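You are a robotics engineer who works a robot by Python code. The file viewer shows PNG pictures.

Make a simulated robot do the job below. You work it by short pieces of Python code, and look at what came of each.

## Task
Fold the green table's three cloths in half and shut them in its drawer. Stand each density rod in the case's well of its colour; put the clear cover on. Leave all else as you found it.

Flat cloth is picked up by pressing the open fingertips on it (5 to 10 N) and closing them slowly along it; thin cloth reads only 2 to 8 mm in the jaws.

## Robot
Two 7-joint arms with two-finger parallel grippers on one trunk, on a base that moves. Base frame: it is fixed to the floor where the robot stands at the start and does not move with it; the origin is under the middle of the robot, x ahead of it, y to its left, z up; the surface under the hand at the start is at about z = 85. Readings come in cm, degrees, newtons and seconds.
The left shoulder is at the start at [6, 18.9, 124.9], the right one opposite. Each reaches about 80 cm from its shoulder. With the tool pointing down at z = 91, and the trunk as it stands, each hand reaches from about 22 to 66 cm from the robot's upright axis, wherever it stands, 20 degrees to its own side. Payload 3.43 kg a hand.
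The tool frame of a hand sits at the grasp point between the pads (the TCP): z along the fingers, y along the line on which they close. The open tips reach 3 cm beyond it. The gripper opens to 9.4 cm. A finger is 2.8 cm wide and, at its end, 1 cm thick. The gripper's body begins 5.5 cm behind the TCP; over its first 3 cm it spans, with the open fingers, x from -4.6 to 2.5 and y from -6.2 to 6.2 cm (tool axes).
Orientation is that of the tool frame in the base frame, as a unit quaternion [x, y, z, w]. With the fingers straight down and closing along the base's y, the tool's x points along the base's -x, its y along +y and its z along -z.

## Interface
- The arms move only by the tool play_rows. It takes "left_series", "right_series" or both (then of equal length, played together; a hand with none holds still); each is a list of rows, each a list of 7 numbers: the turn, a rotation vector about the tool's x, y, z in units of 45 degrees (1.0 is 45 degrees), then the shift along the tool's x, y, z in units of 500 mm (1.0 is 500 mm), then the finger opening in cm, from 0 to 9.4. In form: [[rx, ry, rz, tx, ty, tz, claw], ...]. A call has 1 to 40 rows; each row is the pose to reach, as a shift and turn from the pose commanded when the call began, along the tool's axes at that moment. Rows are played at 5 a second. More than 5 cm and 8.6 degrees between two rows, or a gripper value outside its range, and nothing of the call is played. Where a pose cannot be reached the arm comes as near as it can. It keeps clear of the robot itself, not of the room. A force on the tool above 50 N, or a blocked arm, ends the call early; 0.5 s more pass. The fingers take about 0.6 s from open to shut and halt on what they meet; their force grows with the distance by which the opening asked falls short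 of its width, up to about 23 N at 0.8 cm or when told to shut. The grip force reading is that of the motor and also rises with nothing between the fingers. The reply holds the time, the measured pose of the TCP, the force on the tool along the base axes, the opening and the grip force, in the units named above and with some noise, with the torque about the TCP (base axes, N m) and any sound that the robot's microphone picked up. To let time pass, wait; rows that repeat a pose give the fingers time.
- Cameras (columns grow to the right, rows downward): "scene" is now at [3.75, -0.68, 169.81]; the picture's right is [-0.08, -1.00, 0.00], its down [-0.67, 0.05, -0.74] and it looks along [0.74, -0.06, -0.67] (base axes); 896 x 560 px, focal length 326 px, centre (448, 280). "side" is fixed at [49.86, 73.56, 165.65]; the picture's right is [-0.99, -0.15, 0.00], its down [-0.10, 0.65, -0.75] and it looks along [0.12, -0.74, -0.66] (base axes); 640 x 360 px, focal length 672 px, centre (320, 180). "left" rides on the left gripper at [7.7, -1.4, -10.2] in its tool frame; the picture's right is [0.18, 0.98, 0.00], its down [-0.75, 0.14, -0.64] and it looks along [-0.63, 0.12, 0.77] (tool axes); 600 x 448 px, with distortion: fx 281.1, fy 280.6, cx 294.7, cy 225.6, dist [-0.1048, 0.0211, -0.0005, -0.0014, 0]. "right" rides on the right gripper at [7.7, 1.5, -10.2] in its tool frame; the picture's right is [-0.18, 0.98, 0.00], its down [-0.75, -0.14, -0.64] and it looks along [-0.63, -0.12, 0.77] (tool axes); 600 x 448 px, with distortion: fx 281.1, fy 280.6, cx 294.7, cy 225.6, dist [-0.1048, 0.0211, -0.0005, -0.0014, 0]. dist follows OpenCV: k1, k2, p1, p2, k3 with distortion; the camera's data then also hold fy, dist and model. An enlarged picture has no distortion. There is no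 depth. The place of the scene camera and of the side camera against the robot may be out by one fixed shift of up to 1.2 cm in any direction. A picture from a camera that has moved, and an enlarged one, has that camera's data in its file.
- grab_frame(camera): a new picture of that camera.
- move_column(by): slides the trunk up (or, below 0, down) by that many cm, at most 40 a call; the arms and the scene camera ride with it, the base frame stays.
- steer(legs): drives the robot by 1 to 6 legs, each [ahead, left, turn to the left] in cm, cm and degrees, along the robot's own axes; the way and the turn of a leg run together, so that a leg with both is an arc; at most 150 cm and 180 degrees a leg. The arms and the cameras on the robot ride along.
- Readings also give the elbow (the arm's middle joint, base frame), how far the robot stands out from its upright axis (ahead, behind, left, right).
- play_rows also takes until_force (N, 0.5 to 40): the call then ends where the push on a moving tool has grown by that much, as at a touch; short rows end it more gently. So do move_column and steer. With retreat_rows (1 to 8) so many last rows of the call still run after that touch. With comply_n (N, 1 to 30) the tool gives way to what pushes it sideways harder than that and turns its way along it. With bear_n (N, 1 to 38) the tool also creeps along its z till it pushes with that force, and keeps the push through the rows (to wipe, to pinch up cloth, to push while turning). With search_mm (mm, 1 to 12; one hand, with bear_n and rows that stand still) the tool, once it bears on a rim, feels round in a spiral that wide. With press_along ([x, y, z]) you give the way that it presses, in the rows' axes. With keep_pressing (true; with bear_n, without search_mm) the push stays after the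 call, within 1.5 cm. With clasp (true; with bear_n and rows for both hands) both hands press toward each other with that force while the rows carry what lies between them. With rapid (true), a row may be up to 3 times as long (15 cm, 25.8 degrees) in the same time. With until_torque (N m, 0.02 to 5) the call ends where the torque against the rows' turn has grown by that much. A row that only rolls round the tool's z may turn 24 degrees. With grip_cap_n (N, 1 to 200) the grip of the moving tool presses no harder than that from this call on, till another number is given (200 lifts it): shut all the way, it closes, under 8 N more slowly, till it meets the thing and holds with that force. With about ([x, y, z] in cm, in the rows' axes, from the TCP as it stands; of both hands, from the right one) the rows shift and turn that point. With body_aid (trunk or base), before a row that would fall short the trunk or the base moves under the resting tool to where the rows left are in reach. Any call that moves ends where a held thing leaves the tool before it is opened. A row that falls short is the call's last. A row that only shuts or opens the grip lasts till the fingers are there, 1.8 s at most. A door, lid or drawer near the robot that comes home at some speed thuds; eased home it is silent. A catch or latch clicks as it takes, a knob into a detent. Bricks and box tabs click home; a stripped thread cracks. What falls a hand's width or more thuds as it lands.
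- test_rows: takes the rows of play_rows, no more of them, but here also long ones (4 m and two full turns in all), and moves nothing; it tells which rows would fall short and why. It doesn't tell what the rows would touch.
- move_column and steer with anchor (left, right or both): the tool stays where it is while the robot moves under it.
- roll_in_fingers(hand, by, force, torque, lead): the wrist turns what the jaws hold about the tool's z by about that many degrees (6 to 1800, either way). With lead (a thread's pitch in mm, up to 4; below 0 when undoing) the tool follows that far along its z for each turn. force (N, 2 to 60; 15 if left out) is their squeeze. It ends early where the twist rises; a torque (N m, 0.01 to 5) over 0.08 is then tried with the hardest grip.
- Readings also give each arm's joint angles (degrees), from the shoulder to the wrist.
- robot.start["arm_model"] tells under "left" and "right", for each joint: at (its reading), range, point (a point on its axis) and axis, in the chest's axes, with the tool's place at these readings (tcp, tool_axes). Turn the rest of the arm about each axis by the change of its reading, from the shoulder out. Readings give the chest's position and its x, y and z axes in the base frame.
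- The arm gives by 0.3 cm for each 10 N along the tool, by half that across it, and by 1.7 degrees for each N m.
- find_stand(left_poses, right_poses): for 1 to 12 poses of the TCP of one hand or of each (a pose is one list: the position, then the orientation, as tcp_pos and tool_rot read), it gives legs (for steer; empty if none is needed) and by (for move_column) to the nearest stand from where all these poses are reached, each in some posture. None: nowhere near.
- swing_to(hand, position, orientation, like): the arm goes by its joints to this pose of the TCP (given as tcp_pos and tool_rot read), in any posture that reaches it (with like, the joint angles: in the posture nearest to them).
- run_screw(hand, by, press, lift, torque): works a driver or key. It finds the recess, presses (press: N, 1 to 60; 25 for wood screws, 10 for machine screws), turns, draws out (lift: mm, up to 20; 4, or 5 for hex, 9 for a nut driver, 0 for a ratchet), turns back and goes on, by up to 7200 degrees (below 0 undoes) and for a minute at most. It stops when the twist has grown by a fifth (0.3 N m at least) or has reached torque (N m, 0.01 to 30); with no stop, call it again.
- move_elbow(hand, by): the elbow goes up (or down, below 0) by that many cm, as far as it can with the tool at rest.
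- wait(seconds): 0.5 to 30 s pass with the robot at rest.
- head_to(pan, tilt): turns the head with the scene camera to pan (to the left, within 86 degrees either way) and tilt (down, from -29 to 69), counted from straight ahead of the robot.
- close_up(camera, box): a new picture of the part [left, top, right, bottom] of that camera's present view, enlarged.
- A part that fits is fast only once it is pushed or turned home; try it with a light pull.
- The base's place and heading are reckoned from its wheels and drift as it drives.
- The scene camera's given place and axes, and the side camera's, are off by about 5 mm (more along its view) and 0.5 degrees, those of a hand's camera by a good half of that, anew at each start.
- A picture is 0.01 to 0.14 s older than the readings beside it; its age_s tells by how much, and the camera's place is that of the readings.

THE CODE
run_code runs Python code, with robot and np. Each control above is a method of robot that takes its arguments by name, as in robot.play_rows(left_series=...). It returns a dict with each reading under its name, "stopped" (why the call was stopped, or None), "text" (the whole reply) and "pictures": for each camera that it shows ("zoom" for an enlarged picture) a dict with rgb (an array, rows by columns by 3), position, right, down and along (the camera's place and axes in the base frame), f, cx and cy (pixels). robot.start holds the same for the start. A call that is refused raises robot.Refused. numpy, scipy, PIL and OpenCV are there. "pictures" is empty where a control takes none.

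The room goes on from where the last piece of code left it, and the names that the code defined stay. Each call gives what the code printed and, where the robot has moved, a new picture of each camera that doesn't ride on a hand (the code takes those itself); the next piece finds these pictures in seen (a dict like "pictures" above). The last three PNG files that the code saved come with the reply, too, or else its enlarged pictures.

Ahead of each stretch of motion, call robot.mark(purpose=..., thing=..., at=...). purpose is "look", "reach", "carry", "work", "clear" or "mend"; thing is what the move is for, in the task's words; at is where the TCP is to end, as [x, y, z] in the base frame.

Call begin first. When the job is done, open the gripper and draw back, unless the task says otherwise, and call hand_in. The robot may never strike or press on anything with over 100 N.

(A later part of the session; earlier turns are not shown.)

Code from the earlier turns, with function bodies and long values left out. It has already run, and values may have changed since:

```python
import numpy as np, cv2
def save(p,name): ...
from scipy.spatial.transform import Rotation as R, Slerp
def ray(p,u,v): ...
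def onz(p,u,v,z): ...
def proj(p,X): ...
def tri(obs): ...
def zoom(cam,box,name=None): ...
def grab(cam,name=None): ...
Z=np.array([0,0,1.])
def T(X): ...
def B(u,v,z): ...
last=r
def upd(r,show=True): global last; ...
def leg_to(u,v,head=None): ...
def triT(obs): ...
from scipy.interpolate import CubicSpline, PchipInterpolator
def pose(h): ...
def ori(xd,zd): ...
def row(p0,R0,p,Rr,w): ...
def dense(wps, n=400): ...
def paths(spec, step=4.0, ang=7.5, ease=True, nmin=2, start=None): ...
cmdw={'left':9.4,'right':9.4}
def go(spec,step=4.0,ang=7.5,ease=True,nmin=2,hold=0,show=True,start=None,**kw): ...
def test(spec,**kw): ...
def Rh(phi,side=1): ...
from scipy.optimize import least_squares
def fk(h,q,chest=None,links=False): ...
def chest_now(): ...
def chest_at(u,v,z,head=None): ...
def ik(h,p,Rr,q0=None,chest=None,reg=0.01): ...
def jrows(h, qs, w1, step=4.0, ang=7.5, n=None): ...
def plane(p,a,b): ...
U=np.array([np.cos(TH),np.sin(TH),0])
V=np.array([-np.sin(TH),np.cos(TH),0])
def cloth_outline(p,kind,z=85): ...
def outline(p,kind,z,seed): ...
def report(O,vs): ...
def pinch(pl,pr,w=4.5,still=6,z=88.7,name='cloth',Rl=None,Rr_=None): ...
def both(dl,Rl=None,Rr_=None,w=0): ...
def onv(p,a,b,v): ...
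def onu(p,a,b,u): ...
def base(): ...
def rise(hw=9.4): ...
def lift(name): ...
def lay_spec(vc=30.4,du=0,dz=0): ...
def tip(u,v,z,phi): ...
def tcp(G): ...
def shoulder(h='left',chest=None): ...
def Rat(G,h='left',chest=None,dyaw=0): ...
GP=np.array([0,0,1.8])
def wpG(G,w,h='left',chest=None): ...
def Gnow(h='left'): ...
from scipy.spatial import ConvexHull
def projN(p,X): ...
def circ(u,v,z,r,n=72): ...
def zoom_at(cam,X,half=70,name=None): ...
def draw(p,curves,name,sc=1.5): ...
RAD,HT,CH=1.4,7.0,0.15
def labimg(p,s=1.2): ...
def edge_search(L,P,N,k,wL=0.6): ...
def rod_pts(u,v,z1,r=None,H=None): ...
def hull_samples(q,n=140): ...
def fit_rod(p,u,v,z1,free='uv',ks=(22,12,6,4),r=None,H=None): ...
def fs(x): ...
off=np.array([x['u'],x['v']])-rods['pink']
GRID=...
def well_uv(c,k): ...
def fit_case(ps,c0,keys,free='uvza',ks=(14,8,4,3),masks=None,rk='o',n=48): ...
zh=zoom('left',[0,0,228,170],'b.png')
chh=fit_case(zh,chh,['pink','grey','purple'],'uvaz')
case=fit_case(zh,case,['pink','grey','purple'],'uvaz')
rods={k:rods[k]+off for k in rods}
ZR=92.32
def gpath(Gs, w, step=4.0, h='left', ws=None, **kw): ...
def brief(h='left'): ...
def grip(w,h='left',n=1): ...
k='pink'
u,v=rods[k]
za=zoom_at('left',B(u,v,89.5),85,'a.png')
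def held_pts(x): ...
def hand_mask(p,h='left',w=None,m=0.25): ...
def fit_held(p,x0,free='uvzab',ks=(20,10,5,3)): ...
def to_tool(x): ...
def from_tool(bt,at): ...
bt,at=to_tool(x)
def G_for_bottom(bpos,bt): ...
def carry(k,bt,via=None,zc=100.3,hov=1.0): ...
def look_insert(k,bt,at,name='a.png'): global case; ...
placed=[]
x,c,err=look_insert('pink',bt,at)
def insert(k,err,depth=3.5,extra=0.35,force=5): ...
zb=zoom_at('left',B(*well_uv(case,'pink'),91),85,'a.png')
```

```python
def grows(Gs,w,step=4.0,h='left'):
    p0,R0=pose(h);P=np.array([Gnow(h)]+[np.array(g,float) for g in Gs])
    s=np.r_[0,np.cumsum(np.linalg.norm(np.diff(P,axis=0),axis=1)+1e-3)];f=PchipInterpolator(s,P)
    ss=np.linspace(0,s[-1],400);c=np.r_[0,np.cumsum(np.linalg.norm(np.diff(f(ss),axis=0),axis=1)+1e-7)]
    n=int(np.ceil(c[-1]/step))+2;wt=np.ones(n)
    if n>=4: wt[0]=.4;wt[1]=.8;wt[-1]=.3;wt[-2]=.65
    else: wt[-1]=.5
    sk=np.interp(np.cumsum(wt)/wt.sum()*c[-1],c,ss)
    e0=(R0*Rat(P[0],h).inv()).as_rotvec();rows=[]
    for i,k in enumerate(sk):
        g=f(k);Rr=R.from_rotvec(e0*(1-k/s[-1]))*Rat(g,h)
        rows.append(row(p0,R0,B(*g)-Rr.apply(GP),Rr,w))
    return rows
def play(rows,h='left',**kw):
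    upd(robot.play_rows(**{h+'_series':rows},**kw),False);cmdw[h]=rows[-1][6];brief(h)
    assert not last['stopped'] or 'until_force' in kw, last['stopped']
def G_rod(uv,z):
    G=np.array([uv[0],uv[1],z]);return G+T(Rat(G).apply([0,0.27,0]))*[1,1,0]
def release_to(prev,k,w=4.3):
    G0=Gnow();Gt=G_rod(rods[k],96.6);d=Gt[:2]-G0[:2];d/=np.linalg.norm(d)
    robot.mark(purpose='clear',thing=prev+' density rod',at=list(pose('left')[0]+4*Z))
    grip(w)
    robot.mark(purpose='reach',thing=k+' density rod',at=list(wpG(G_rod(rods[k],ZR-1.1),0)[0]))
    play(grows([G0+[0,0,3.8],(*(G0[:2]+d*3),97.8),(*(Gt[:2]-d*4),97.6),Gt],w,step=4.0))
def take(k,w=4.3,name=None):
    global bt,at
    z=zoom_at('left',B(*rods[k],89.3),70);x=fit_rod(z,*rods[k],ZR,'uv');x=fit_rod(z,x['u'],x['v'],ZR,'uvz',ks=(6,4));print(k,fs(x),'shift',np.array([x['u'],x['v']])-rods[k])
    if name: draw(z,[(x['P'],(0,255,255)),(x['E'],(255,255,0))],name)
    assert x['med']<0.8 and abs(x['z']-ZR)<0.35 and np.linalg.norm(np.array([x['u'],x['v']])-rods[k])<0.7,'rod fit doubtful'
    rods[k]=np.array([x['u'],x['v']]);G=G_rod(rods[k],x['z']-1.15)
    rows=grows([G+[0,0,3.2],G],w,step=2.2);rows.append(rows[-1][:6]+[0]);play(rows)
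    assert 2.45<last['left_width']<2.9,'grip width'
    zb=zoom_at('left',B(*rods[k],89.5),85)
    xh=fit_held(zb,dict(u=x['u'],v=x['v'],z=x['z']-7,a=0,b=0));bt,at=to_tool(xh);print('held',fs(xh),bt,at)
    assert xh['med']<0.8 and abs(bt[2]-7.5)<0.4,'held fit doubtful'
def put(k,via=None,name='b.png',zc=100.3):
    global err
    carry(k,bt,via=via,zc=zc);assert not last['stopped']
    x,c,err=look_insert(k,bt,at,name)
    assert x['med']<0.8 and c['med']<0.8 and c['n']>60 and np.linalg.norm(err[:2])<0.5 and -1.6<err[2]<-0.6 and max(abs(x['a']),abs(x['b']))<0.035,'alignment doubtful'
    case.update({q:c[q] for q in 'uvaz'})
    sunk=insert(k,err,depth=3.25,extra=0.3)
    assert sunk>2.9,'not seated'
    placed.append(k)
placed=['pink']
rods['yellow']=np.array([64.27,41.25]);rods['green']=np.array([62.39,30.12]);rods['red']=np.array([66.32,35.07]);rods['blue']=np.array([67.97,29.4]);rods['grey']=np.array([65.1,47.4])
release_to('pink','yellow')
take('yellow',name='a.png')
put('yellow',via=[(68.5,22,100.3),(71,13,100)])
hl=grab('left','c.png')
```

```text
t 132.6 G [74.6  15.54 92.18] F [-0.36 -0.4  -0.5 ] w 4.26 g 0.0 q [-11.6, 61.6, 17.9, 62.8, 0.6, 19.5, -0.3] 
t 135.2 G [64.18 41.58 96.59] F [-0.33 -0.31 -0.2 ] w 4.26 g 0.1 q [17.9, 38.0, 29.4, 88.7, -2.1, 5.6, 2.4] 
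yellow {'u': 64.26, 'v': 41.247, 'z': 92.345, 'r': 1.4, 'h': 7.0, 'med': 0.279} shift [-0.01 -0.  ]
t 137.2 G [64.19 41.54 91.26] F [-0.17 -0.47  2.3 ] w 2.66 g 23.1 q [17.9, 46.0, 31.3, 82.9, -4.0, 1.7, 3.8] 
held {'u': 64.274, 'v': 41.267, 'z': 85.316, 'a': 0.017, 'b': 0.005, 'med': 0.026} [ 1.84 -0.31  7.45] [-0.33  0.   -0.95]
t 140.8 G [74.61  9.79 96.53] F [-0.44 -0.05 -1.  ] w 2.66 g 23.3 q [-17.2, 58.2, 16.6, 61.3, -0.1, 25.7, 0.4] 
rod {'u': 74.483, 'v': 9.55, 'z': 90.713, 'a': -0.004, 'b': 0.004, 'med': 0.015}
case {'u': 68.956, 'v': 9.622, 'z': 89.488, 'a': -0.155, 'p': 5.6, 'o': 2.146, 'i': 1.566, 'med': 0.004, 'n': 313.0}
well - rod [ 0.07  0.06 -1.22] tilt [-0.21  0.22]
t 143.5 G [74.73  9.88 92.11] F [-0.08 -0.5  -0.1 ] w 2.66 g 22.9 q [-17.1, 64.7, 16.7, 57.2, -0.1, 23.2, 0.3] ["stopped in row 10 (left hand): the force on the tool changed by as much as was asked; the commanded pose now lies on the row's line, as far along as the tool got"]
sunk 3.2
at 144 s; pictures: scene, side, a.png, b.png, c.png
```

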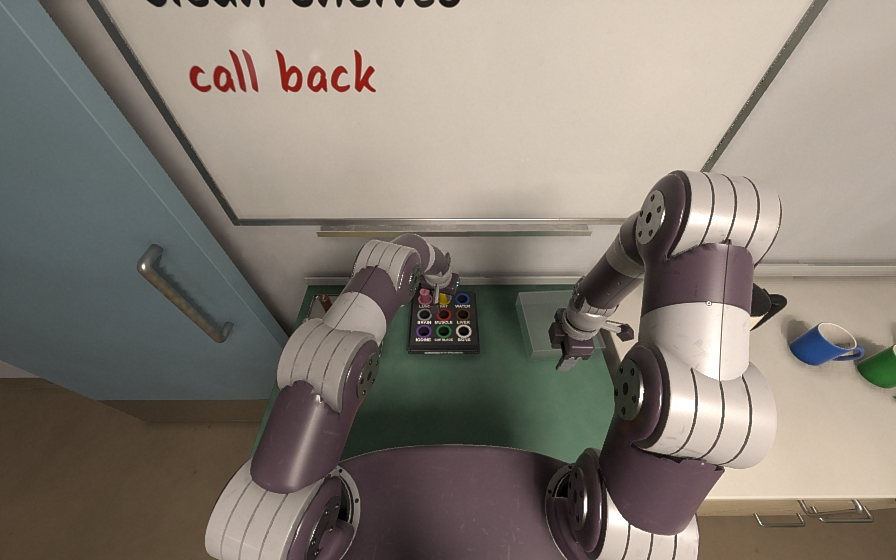

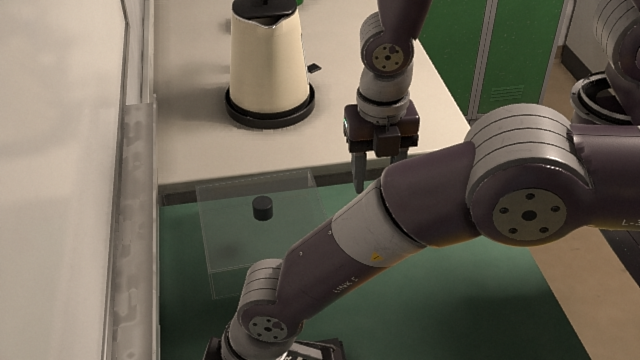

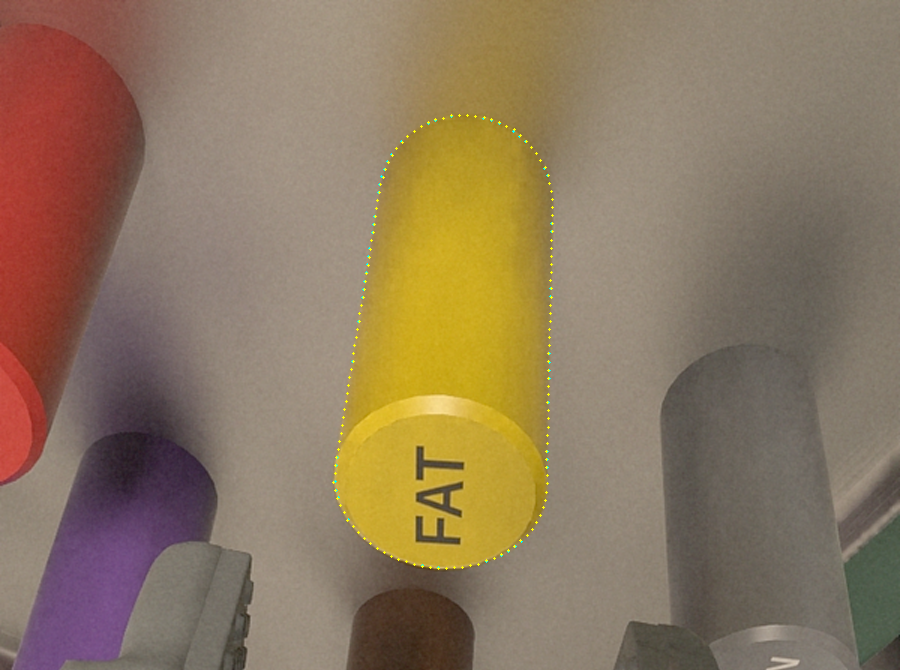

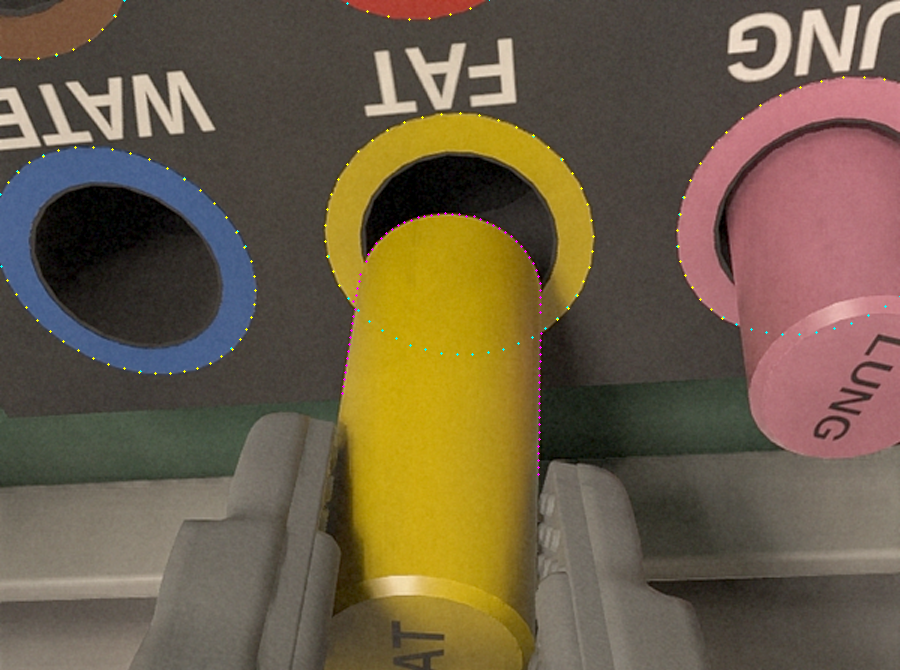

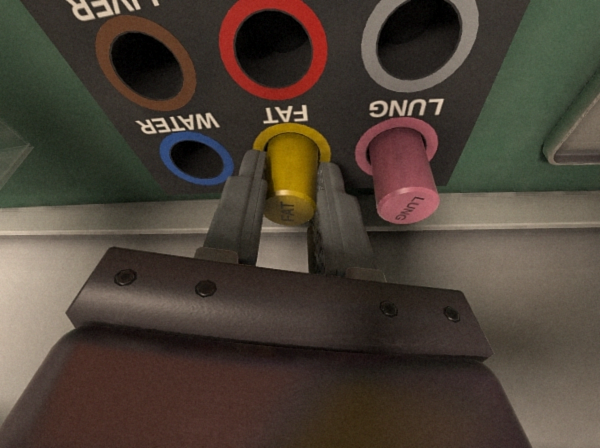

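```python
def release_to(prev,k,w=4.3):
    G0=Gnow();Gt=G_rod(rods[k],96.6);d=Gt[:2]-G0[:2];d/=np.linalg.norm(d)
    robot.mark(purpose='clear',thing=prev+' density rod',at=list(pose('left')[0]+4*Z))
    grip(3.7)
    robot.mark(purpose='reach',thing=k+' density rod',at=list(wpG(G_rod(rods[k],ZR-1.1),0)[0]))
    rows=grows([G0+[0,0,3.8],(*(G0[:2]+d*3),97.8),(*(Gt[:2]-d*4),97.6),Gt],w,step=4.0)
    for r_ in rows[:3]: r_[6]=3.7
    play(rows)
def take(k,w=4.3,name=None,dg=1.15):
    global bt,at
    z=zoom_at('left',B(*rods[k],89.3),70);x=fit_rod(z,*rods[k],ZR,'uv');x=fit_rod(z,x['u'],x['v'],ZR,'uvz',ks=(6,4));print(k,fs(x),'shift',np.array([x['u'],x['v']])-rods[k])
    if name: draw(z,[(x['P'],(0,255,255)),(x['E'],(255,255,0))],name)
    assert x['med']<0.8 and abs(x['z']-ZR)<0.3 and np.linalg.norm(np.array([x['u'],x['v']])-rods[k])<0.7,'rod fit doubtful'
    rods[k]=np.array([x['u'],x['v']]);G=G_rod(rods[k],x['z']-dg)
    rows=grows([G+[0,0,3.2],G],w,step=2.0);rows.append(rows[-1][:6]+[0]);play(rows)
    assert 2.45<last['left_width']<2.9,'grip width'
    zb=zoom_at('left',B(*rods[k],89.5),85)
    xh=fit_held(zb,dict(u=x['u'],v=x['v'],z=x['z']-7,a=0,b=0));bt,at=to_tool(xh);print('held',fs(xh),bt,at)
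    assert xh['med']<0.8 and abs(bt[2]-7.45-(1.15-dg))<0.4,'held fit doubtful'
def carry(k,bt,via=None,zc=100.5,hov=0.9):
    wu,wv=well_uv(case,k);Gt=G_for_bottom((wu,wv,case['z']+hov),bt);G0=Gnow()
    first=np.array(via[0][:2]) if via else Gt[:2];lastp=np.array(via[-1][:2]) if via else G0[:2]
    d=first-G0[:2];d/=np.linalg.norm(d);d2=Gt[:2]-lastp;d2/=np.linalg.norm(d2)
    W=[(G0[0],G0[1],G0[2]+6.3),(*(G0[:2]+d*1.8),zc)]+(via or [])+[(*(Gt[:2]-d2*2.0),min(zc,via[-1][2]) if via else zc),Gt]
    robot.mark(purpose='carry',thing=k+' density rod',at=list(wpG(Gt-[0,0,hov+3.2],0)[0]))
    return gpath(W,0,step=3.6)
release_to('yellow','blue')
take('blue',name='a.png')
put('blue',via=[(69,14,100.3),(71,7,99)])
hl=grab('left','c.png')
```

```text
t 144.5 G [74.73  9.85 92.09] F [-0.21 -0.56 -0.5 ] w 3.68 g 0.1 q [-17.2, 64.8, 16.7, 57.1, -0.2, 23.3, 0.4] 
t 147.5 G [68.01 29.69 96.63] F [-0.33 -0.31 -0.1 ] w 4.26 g 0.0 q [3.2, 40.0, 29.0, 83.5, 0.4, 9.7, -0.6] 
blue {'u': 67.911, 'v': 29.412, 'z': 92.322, 'r': 1.4, 'h': 7.0, 'med': 0.288} shift [-0.06  0.01]
t 149.7 G [67.96 29.73 91.17] F [-0.28  0.1   0.  ] w 2.69 g 23.1 q [3.2, 48.1, 30.5, 78.6, 0.4, 4.9, -0.6] 
held {'u': 67.966, 'v': 29.465, 'z': 85.306, 'a': 0.029, 'b': -0.0, 'med': 0.053} [ 1.8  -0.27  7.38] [-0.33 -0.   -0.94]
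t 153.4 G [74.72  4.32 96.41] F [-0.48 -0.14 -1.2 ] w 2.69 g 23.4 q [-22.2, 62.7, 14.6, 54.4, -0.1, 29.9, 0.3] 
rod {'u': 74.608, 'v': 4.058, 'z': 90.673, 'a': -0.0, 'b': 0.0, 'med': 0.041}
case {'u': 68.958, 'v': 9.602, 'z': 89.51, 'a': -0.182, 'p': 5.6, 'o': 2.146, 'i': 1.566, 'med': 0.005, 'n': 197.0}
well - rod [-0.07 -0.07 -1.16] tilt [-0.01  0.03]
t 156.2 G [74.71  4.24 92.06] F [-0.29 -0.21 -0.6 ] w 2.69 g 23.4 q [-22.2, 69.3, 14.4, 50.2, -0.2, 27.6, 0.4] ["stopped in row 10 (left hand): the force on the tool changed by as much as was asked; the commanded pose now lies on the row's line, as far along as the tool got"]
sunk 3.19
at 156 s; pictures: scene, side, a.png, b.png, c.png
```

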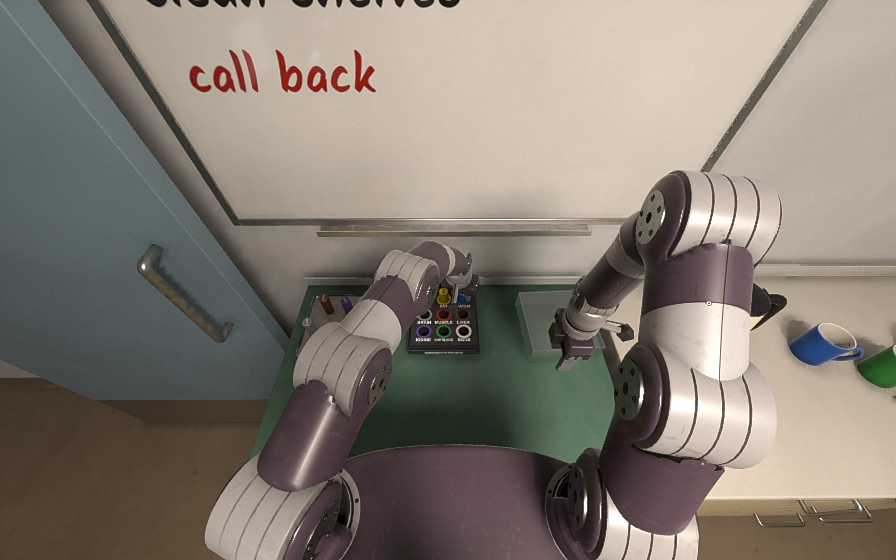

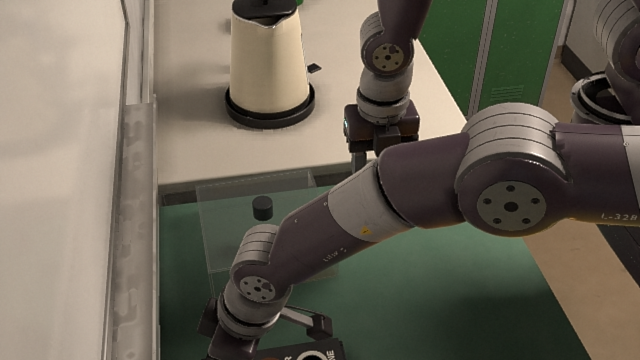

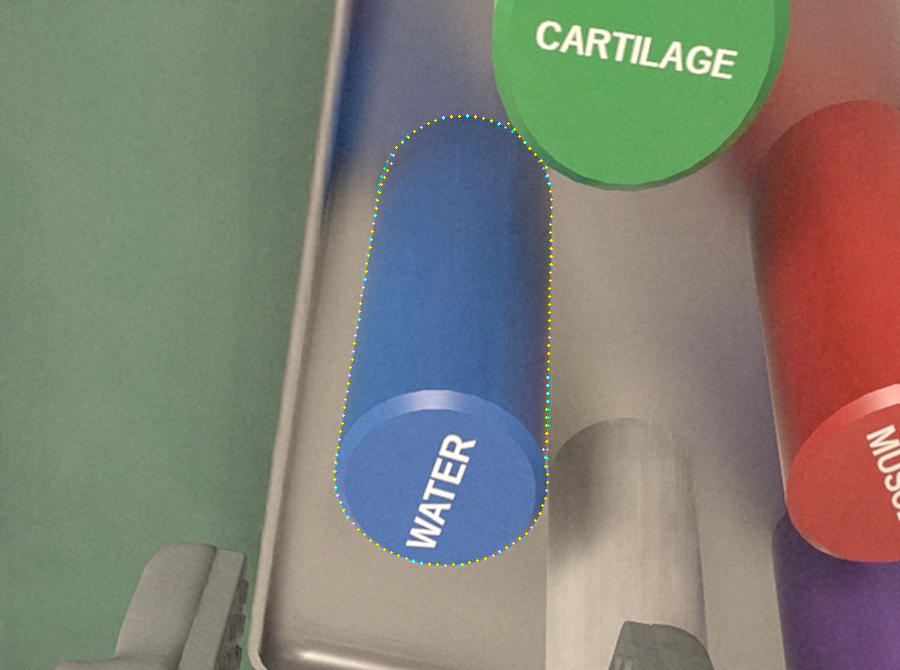

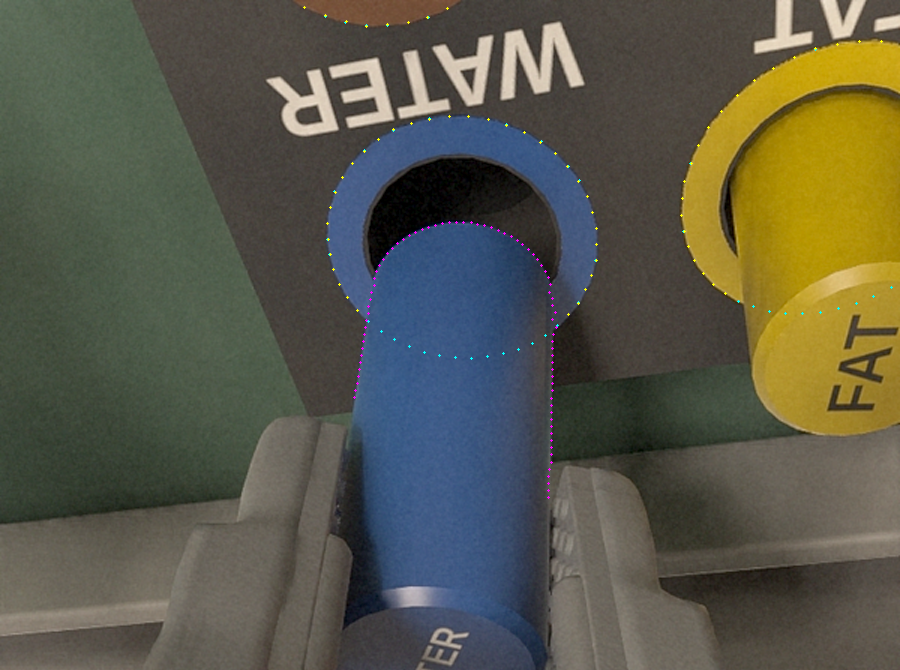

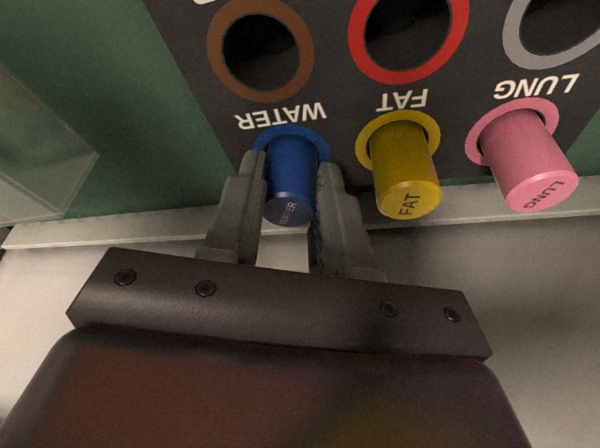

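```python
release_to('blue','red')
take('red')
put('red',name='b.png',zc=100.5)
release_to('red','grey')
z=zoom_at('left',B(*rods['grey'],89.3),70);x=fit_rod(z,*rods['grey'],ZR,'uv',ks=(12,6,4));print(fs(x))
draw(z,[(x['P'],(0,255,255)),(x['E'],(255,255,0))],'a.png')
hl=grab('left','c.png')
```

```text
t 156.7 G [74.58  4.25 92.04] F [-0.55 -0.33 -0.7 ] w 3.68 g 0.0 q [-22.3, 69.1, 14.5, 50.4, -0.2, 27.5, 0.5] 
t 160.1 G [66.26 35.34 96.59] F [-0.49 -0.46 -0.1 ] w 4.29 g 0.0 q [10.2, 37.3, 32.0, 85.0, 3.1, 7.5, -3.0] 
red {'u': 66.302, 'v': 35.056, 'z': 92.325, 'r': 1.4, 'h': 7.0, 'med': 0.041} shift [-0.02 -0.01]
t 161.9 G [66.29 35.27 91.11] F [-0.33 -0.31  0.1 ] w 2.69 g 23.1 q [9.9, 46.0, 32.8, 80.1, -2.6, 2.9, 2.6] 
held {'u': 66.313, 'v': 35.052, 'z': 85.311, 'a': 0.026, 'b': -0.005, 'med': 0.013} [ 1.81 -0.25  7.31] [-0.33 -0.01 -0.94]
t 165.3 G [69.13  9.82 96.15] F [-0.45 -0.37 -0.9 ] w 2.69 g 23.2 q [-19.0, 47.2, 25.6, 73.0, -0.6, 16.4, 0.8] 
rod {'u': 68.928, 'v': 9.649, 'z': 90.499, 'a': 0.003, 'b': -0.012, 'med': 0.021}
case {'u': 68.953, 'v': 9.578, 'z': 89.478, 'a': -0.172, 'p': 5.6, 'o': 2.146, 'i': 1.566, 'med': 0.005, 'n': 393.0}
well - rod [ 0.02 -0.07 -1.02] tilt [ 0.19 -0.67]
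t 168.1 G [69.19  9.8  91.94] F [-0.08 -0.5   0.  ] w 2.69 g 22.3 q [-19.0, 53.4, 26.2, 69.2, -0.7, 13.3, 0.9] ["stopped in row 10 (left hand): the force on the tool changed by as much as was asked; the commanded pose now lies on the row's line, as far along as the tool got"]
sunk 3.19
t 168.9 G [69.16  9.85 91.94] F [-0.39 -0.49 -0.4 ] w 3.71 g 0.0 q [-19.0, 53.4, 26.2, 69.2, -0.7, 13.4, 0.9] 
t 172.1 G [64.97 47.72 96.52] F [-0.3  -0.53 -0.3 ] w 4.29 g 0.1 q [24.5, 41.3, 29.4, 79.6, 0.7, 11.7, -0.7] 
{'u': 65.118, 'v': 47.446, 'z': 92.32, 'r': 1.4, 'h': 7.0, 'med': 0.42}
at 172 s; pictures: scene, side, b.png, a.png, c.png
```

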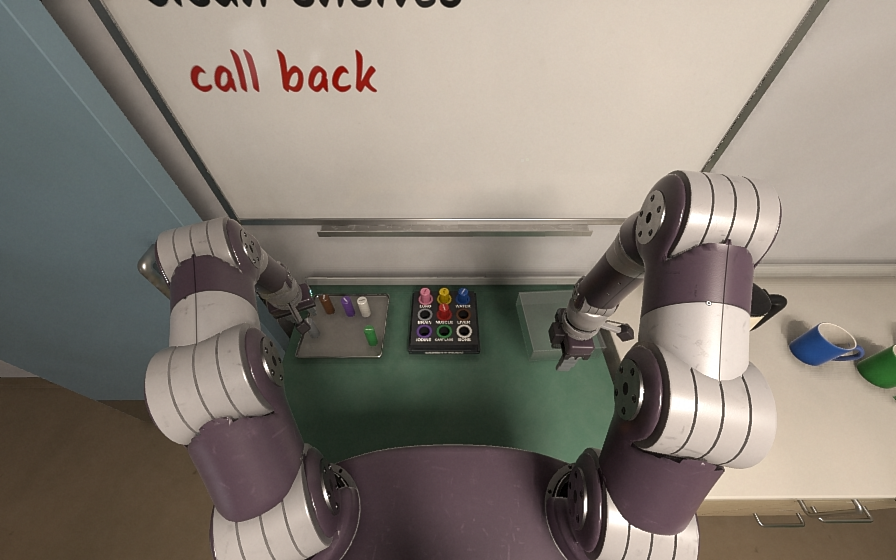

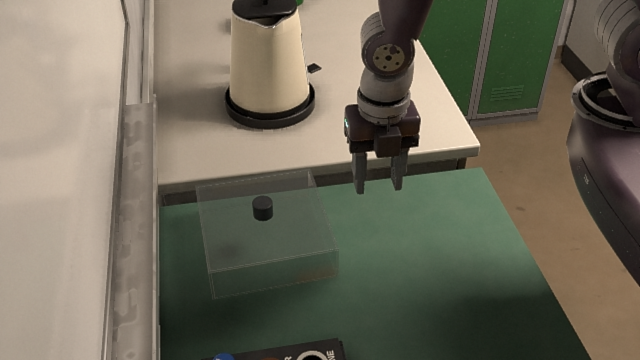

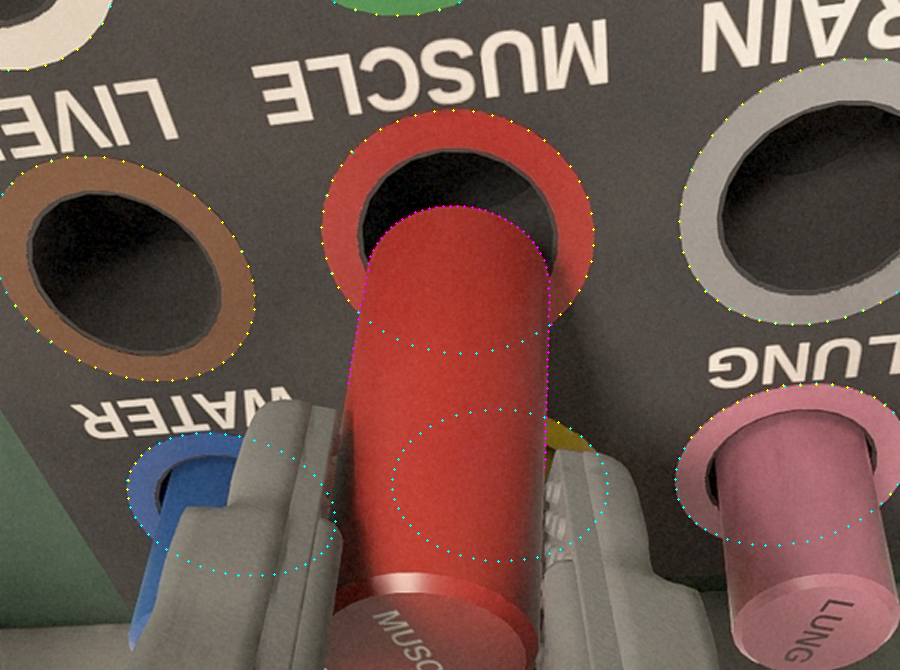

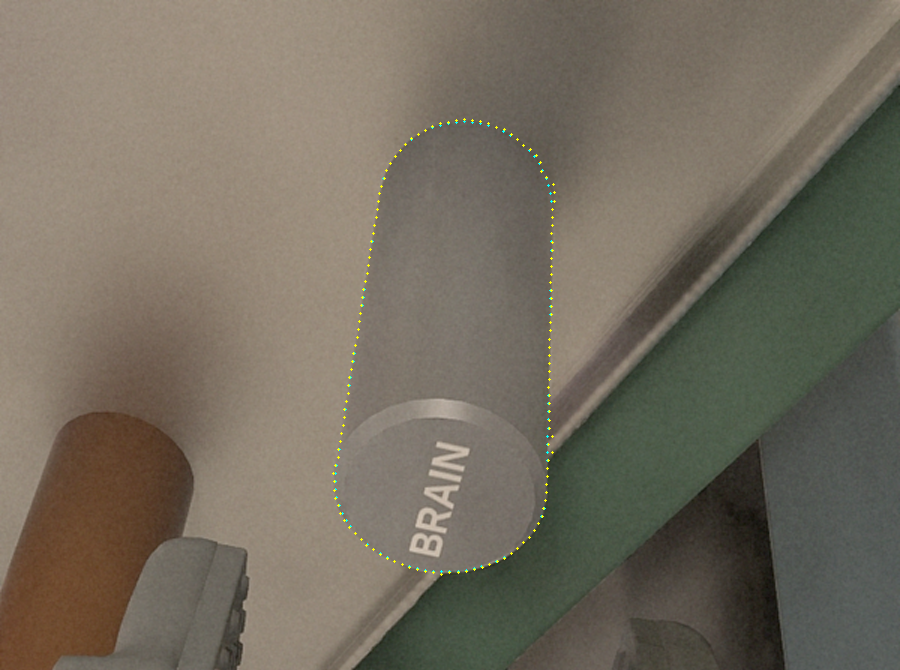

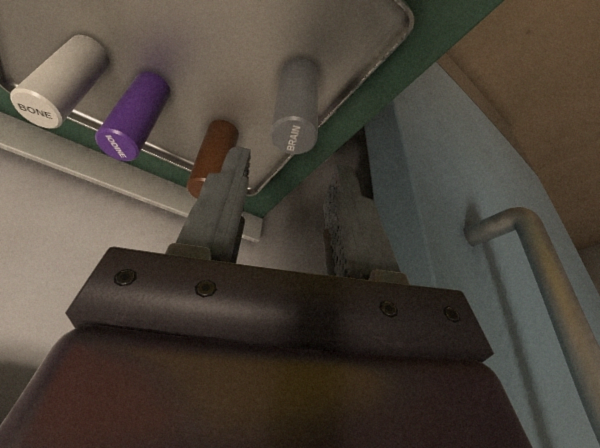

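```python
for k in ['white','purple','brown']:
    z=zoom_at('left',B(*rods[k],89.3),65);x=fit_rod(z,*rods[k],ZR,'uv');print(k,rods[k],fs(x))
    if x['med']<0.8 and np.linalg.norm(np.array([x['u'],x['v']])-rods[k])<0.5: rods[k]=np.array([x['u'],x['v']])
take('grey')
put('grey',name='a.png',zc=100.5)
release_to('grey','brown')
take('brown',name='b.png')
put('brown',via=[(70.5,30,100.5),(69,12,100.5)],name='c.png',zc=100.5)
```

```text
white [72.47 33.61] {'u': 72.306, 'v': 33.61, 'z': 92.32, 'r': 1.4, 'h': 7.0, 'med': 0.388}
purple [72.67 38.42] {'u': 72.498, 'v': 38.393, 'z': 92.32, 'r': 1.4, 'h': 7.0, 'med': 0.436}
brown [73.55 44.94] {'u': 73.365, 'v': 44.863, 'z': 92.32, 'r': 1.4, 'h': 7.0, 'med': 0.412}
grey {'u': 65.08, 'v': 47.423, 'z': 92.383, 'r': 1.4, 'h': 7.0, 'med': 0.04} shift [-0.02  0.02]
t 174.6 G [64.98 47.61 91.18] F [-0.08  0.35  0.  ] w 2.69 g 22.5 q [24.2, 49.2, 30.5, 75.2, -1.2, 6.7, 1.3] 
held {'u': 65.08, 'v': 47.307, 'z': 85.389, 'a': 0.01, 'b': 0.004, 'med': 0.042} [ 1.84 -0.33  7.29] [-0.32  0.   -0.95]
t 178.6 G [68.98 15.43 96.3 ] F [-0.5   0.08 -1.  ] w 2.69 g 22.6 q [-13.2, 43.3, 28.6, 77.1, -0.9, 12.7, 0.8] 
rod {'u': 68.811, 'v': 15.179, 'z': 90.603, 'a': -0.008, 'b': -0.0, 'med': 0.03}
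case {'u': 68.95, 'v': 9.605, 'z': 89.474, 'a': -0.178, 'p': 5.6, 'o': 2.146, 'i': 1.566, 'med': 0.014, 'n': 290.0}
well - rod [ 0.16  0.03 -1.13] tilt [-0.45 -0.01]
t 181.4 G [69.23 15.48 91.98] F [-0.33 -0.31 -0.4 ] w 2.69 g 22.7 q [-13.0, 50.1, 29.2, 72.7, -0.8, 9.7, 0.6] ["stopped in row 10 (left hand): the force on the tool changed by as much as was asked; the commanded pose now lies on the row's line, as far along as the tool got"]
sunk 3.19
t 181.8 G [69.13 15.44 92.  ] F [-0.43  0.27 -0.2 ] w 3.68 g 0.1 q [-13.1, 49.9, 29.3, 72.9, -1.1, 9.6, 0.9] 
t 184.9 G [73.25 45.07 96.41] F [-0.04 -0.41 -0.3 ] w 4.29 g 0.0 q [18.5, 54.5, 20.9, 62.5, -0.3, 24.2, 0.5] 
brown {'u': 73.3, 'v': 44.849, 'z': 92.411, 'r': 1.4, 'h': 7.0, 'med': 0.341} shift [-0.06 -0.01]
t 186.9 G [73.27 45.1  91.25] F [-0.56 -0.65  0.5 ] w 2.69 g 22.5 q [18.7, 62.0, 21.3, 58.0, 0.6, 20.5, -0.7] 
held {'u': 73.263, 'v': 44.834, 'z': 85.392, 'a': 0.017, 'b': 0.002, 'med': 0.022} [ 1.89 -0.24  7.34] [-0.32 -0.01 -0.95]
t 190.8 G [69.08  4.09 96.33] F [-0.23 -0.34 -0.8 ] w 2.69 g 22.6 q [-24.6, 50.2, 24.6, 67.0, -0.1, 20.0, 0.1] 
rod {'u': 68.866, 'v': 3.953, 'z': 90.525, 'a': -0.02, 'b': 0.002, 'med': 0.055}
case {'u': 68.921, 'v': 9.588, 'z': 89.485, 'a': -0.175, 'p': 5.6, 'o': 2.146, 'i': 1.566, 'med': 0.019, 'n': 263.0}
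well - rod [ 0.04  0.03 -1.04] tilt [-1.12  0.09]
t 193.6 G [69.23  4.18 92.05] F [-0.48 -0.14 -0.1 ] w 2.69 g 23.3 q [-24.5, 56.7, 24.8, 63.0, 0.0, 17.3, 0.0] ["stopped in row 10 (left hand): the force on the tool changed by as much as was asked; the commanded pose now lies on the row's line, as far along as the tool got"]
sunk 3.24
at 194 s; pictures: scene, side, a.png, b.png, c.png
```

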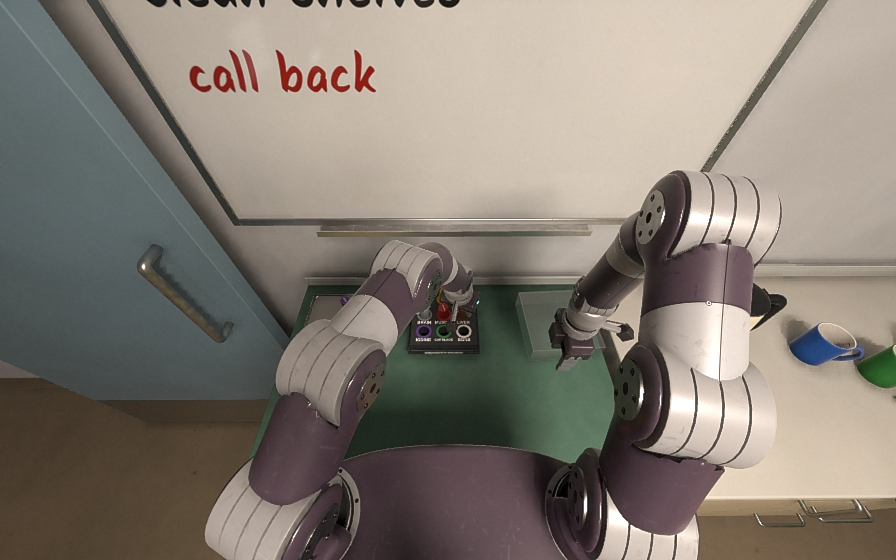

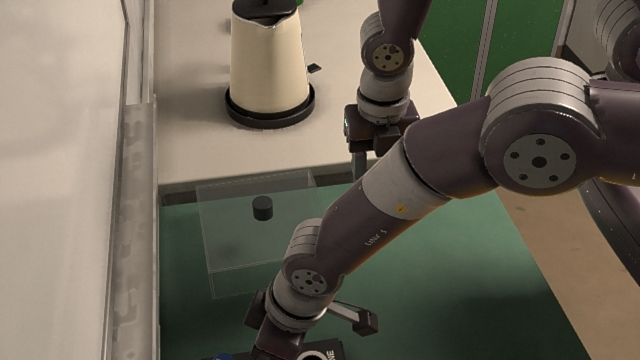

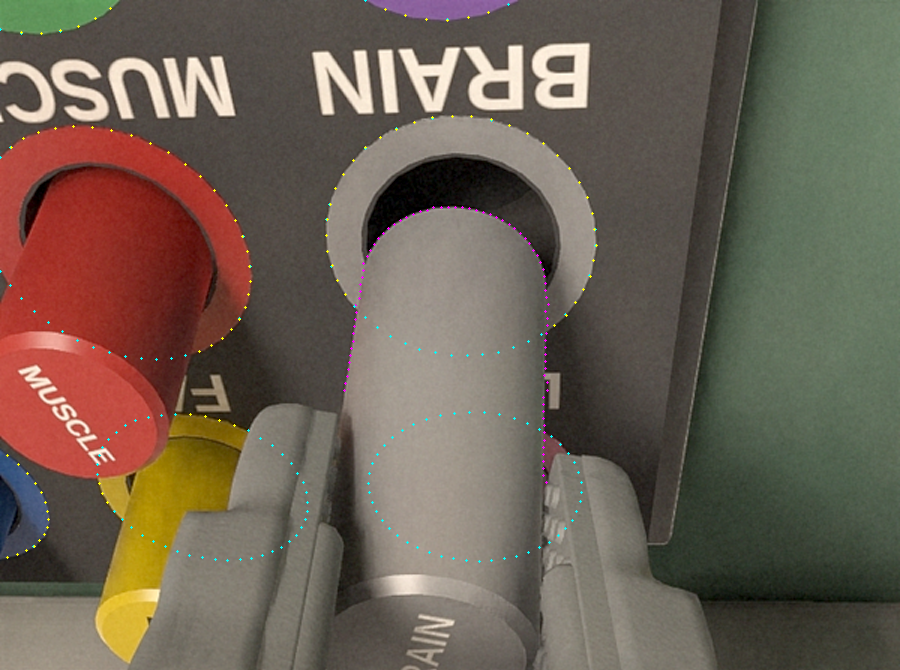

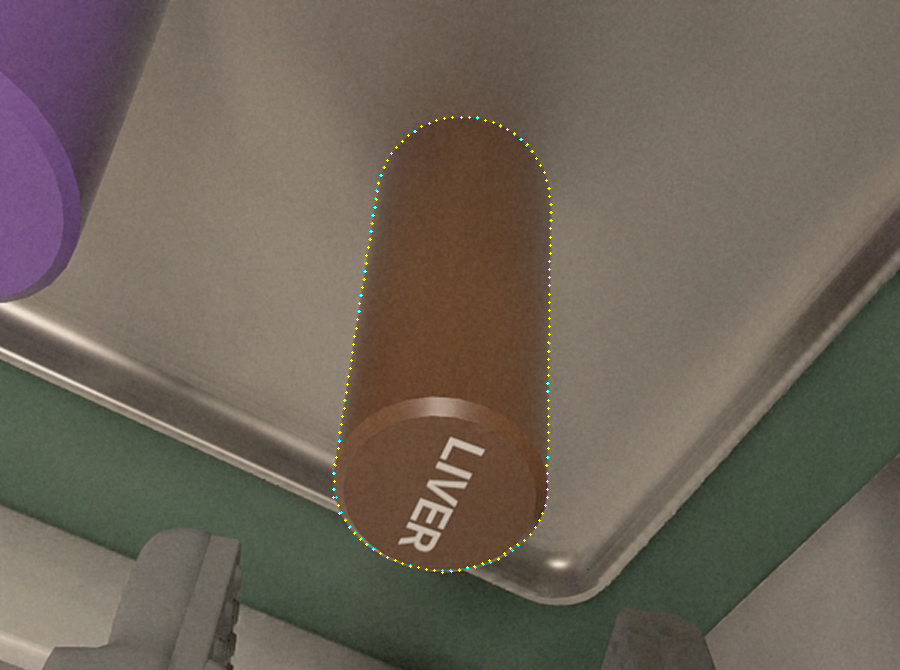

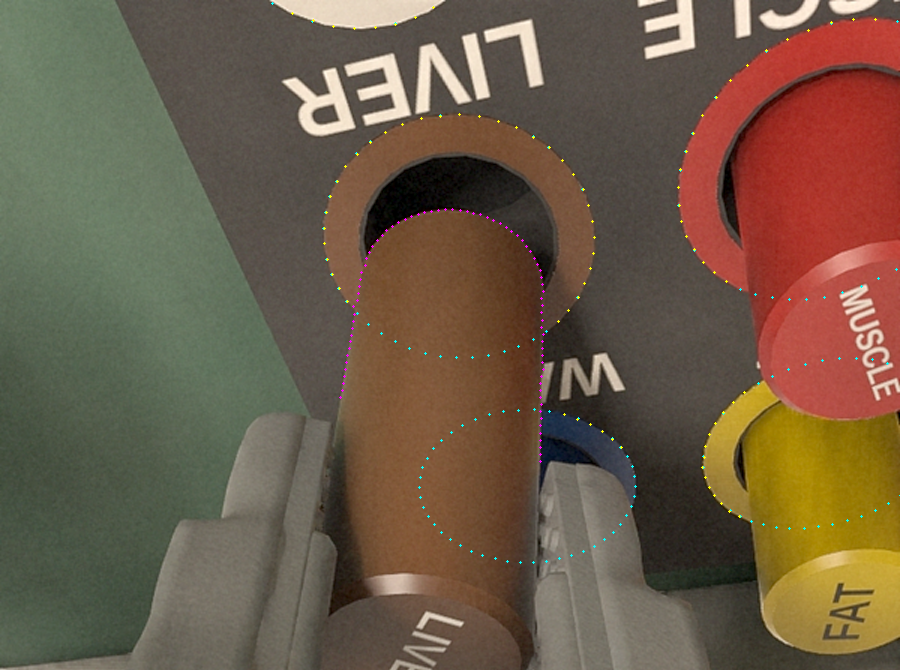

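```python
release_to('brown','white',w=3.7)
take('white',w=3.7,dg=0.7,name='a.png')
hl=grab('left','b.png')
put('white',zc=101.0,name='c.png')
```

```text
t 194.6 G [69.13  4.29 92.03] F [-0.17 -0.47 -0.3 ] w 3.71 g 0.1 q [-24.4, 56.4, 25.0, 63.3, 0.0, 17.1, -0.2] 
t 197.7 G [72.28 33.85 96.52] F [-0.21 -0.56  0.  ] w 3.71 g 0.0 q [7.5, 46.7, 26.9, 70.6, 1.2, 17.8, -1.1] 
white {'u': 72.244, 'v': 33.6, 'z': 92.417, 'r': 1.4, 'h': 7.0, 'med': 0.189} shift [-0.06 -0.01]
t 199.7 G [72.22 33.84 91.69] F [-0.29 -0.21 -0.1 ] w 2.69 g 23.2 q [7.3, 53.5, 27.9, 66.8, -0.5, 13.6, 0.5] 
held {'u': 72.25, 'v': 33.57, 'z': 85.416, 'a': 0.002, 'b': -0.0, 'med': 0.04} [ 1.96 -0.28  7.76] [-0.31  0.   -0.95]
t 200.9 G [ 71.52  31.42 100.84] F [-0.02 -0.63 -0.2 ] w 0.0 g 18.3 q [4.8, 39.0, 27.2, 75.7, -0.9, 19.7, 1.0] ['stopped in row 4 (left hand): the held thing left the tool; the commanded pose is now the measured one']
Traceback (most recent call last):
  File "code65", line 5, in <module>
    put('white',zc=101.0,name='c.png')
    ~~~^^^^^^^^^^^^^^^^^^^^^^^^^^^^^^^
  File "code61", line 39, in put
    carry(k,bt,via=via,zc=zc);assert not last['stopped']
                                     ^^^^^^^^^^^^^^^^^^^
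AssertionError
at 201 s; pictures: scene, side, a.png, b.png
```

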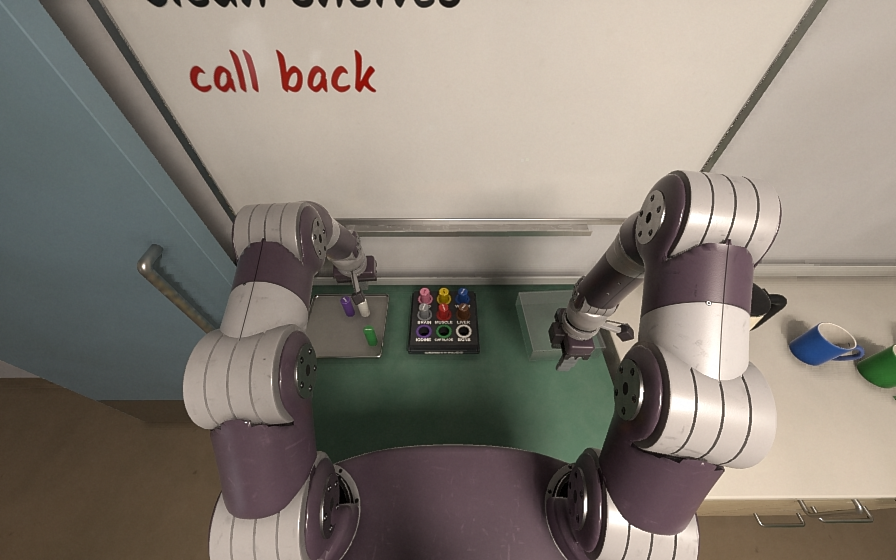

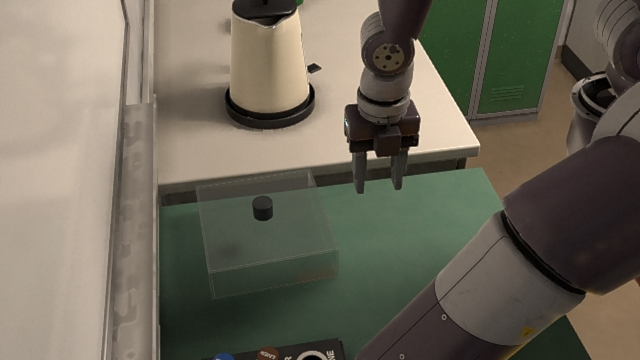

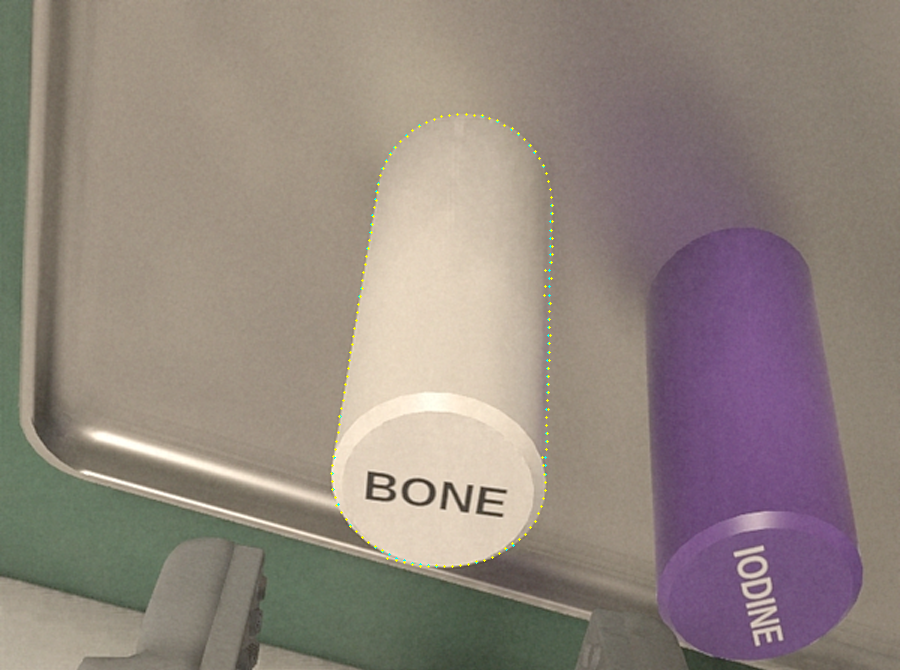

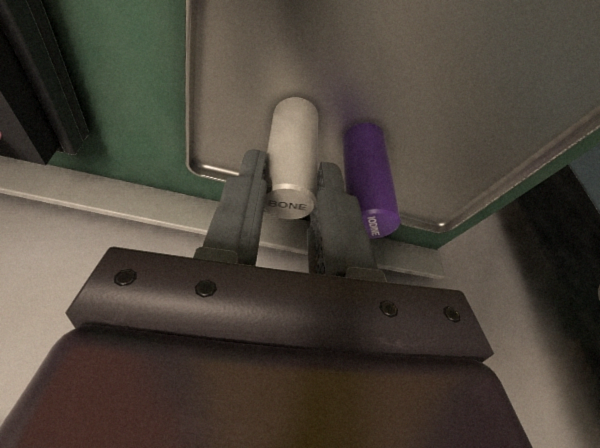

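```python
print(last['text'])
hl=grab('left','a.png')
z=zoom_at('left',B(*rods['white'],89.3),60);x=fit_rod(z,*rods['white'],ZR,'uv');x=fit_rod(z,x['u'],x['v'],ZR,'uvz',ks=(6,4));print(fs(x),rods['white'])
draw(z,[(x['P'],(0,255,255)),(x['E'],(255,255,0))],'b.png')
zz=zoom('scene',[300,280,490,370],'c.png')
```

```text
time_s: 200.9
left_tcp_pos: [55.77, 53.94, 102.55]
left_tool_rot: [-0.211, 0.965, 0.036, 0.154]
left_contact_force: [0.2, -0.6, -0.2]
left_moment: [0.06, 0.02, 0.02]
left_width: 0.0
left_grip_force: 18.3
left_joint angles: [4.8, 39.0, 27.2, 75.7, -0.9, 19.7, 1.0]
left_elbow: [32.1, 43.1, 141.31]
right_tcp_pos: [52.68, 1.57, 102.96]
right_tool_rot: [0.809, -0.588, 0.0, -0.001]
right_contact_force: [-0.5, 0.0, 0.4]
right_moment: [-0.02, -0.08, -0.02]
right_width: 4.45
right_grip_force: 0.0
right_joint angles: [11.2, 25.9, 19.9, 118.3, 0.5, 15.7, -99.9]
right_elbow: [41.81, -0.11, 148.6]
left joints allow a turn about the tool's z of: [170.0, -170.0]
trunk travel left (down, up): [-83.0, 16.0]
robot x, y, heading: [9.58, 12.15, 19.7]
stands out: [60.0, 25.0, 28.0, 36.0]
chest position: [9.51, 12.58, 125.71]
chest axes: [[0.9413, 0.3375, -0.0017], [-0.3375, 0.9413, 0.0007], [0.0018, -0.0001, 1.0]]
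head pan, tilt: [0.1, 49.9]
stopped in row 4 (left hand): the held thing left the tool; the commanded pose is now the measured one
{'u': 72.316, 'v': 33.779, 'z': 92.358, 'r': 1.4, 'h': 7.0, 'med': 0.29} [72.24 33.6 ]
at 201 s; pictures: a.png, b.png, c.png
```

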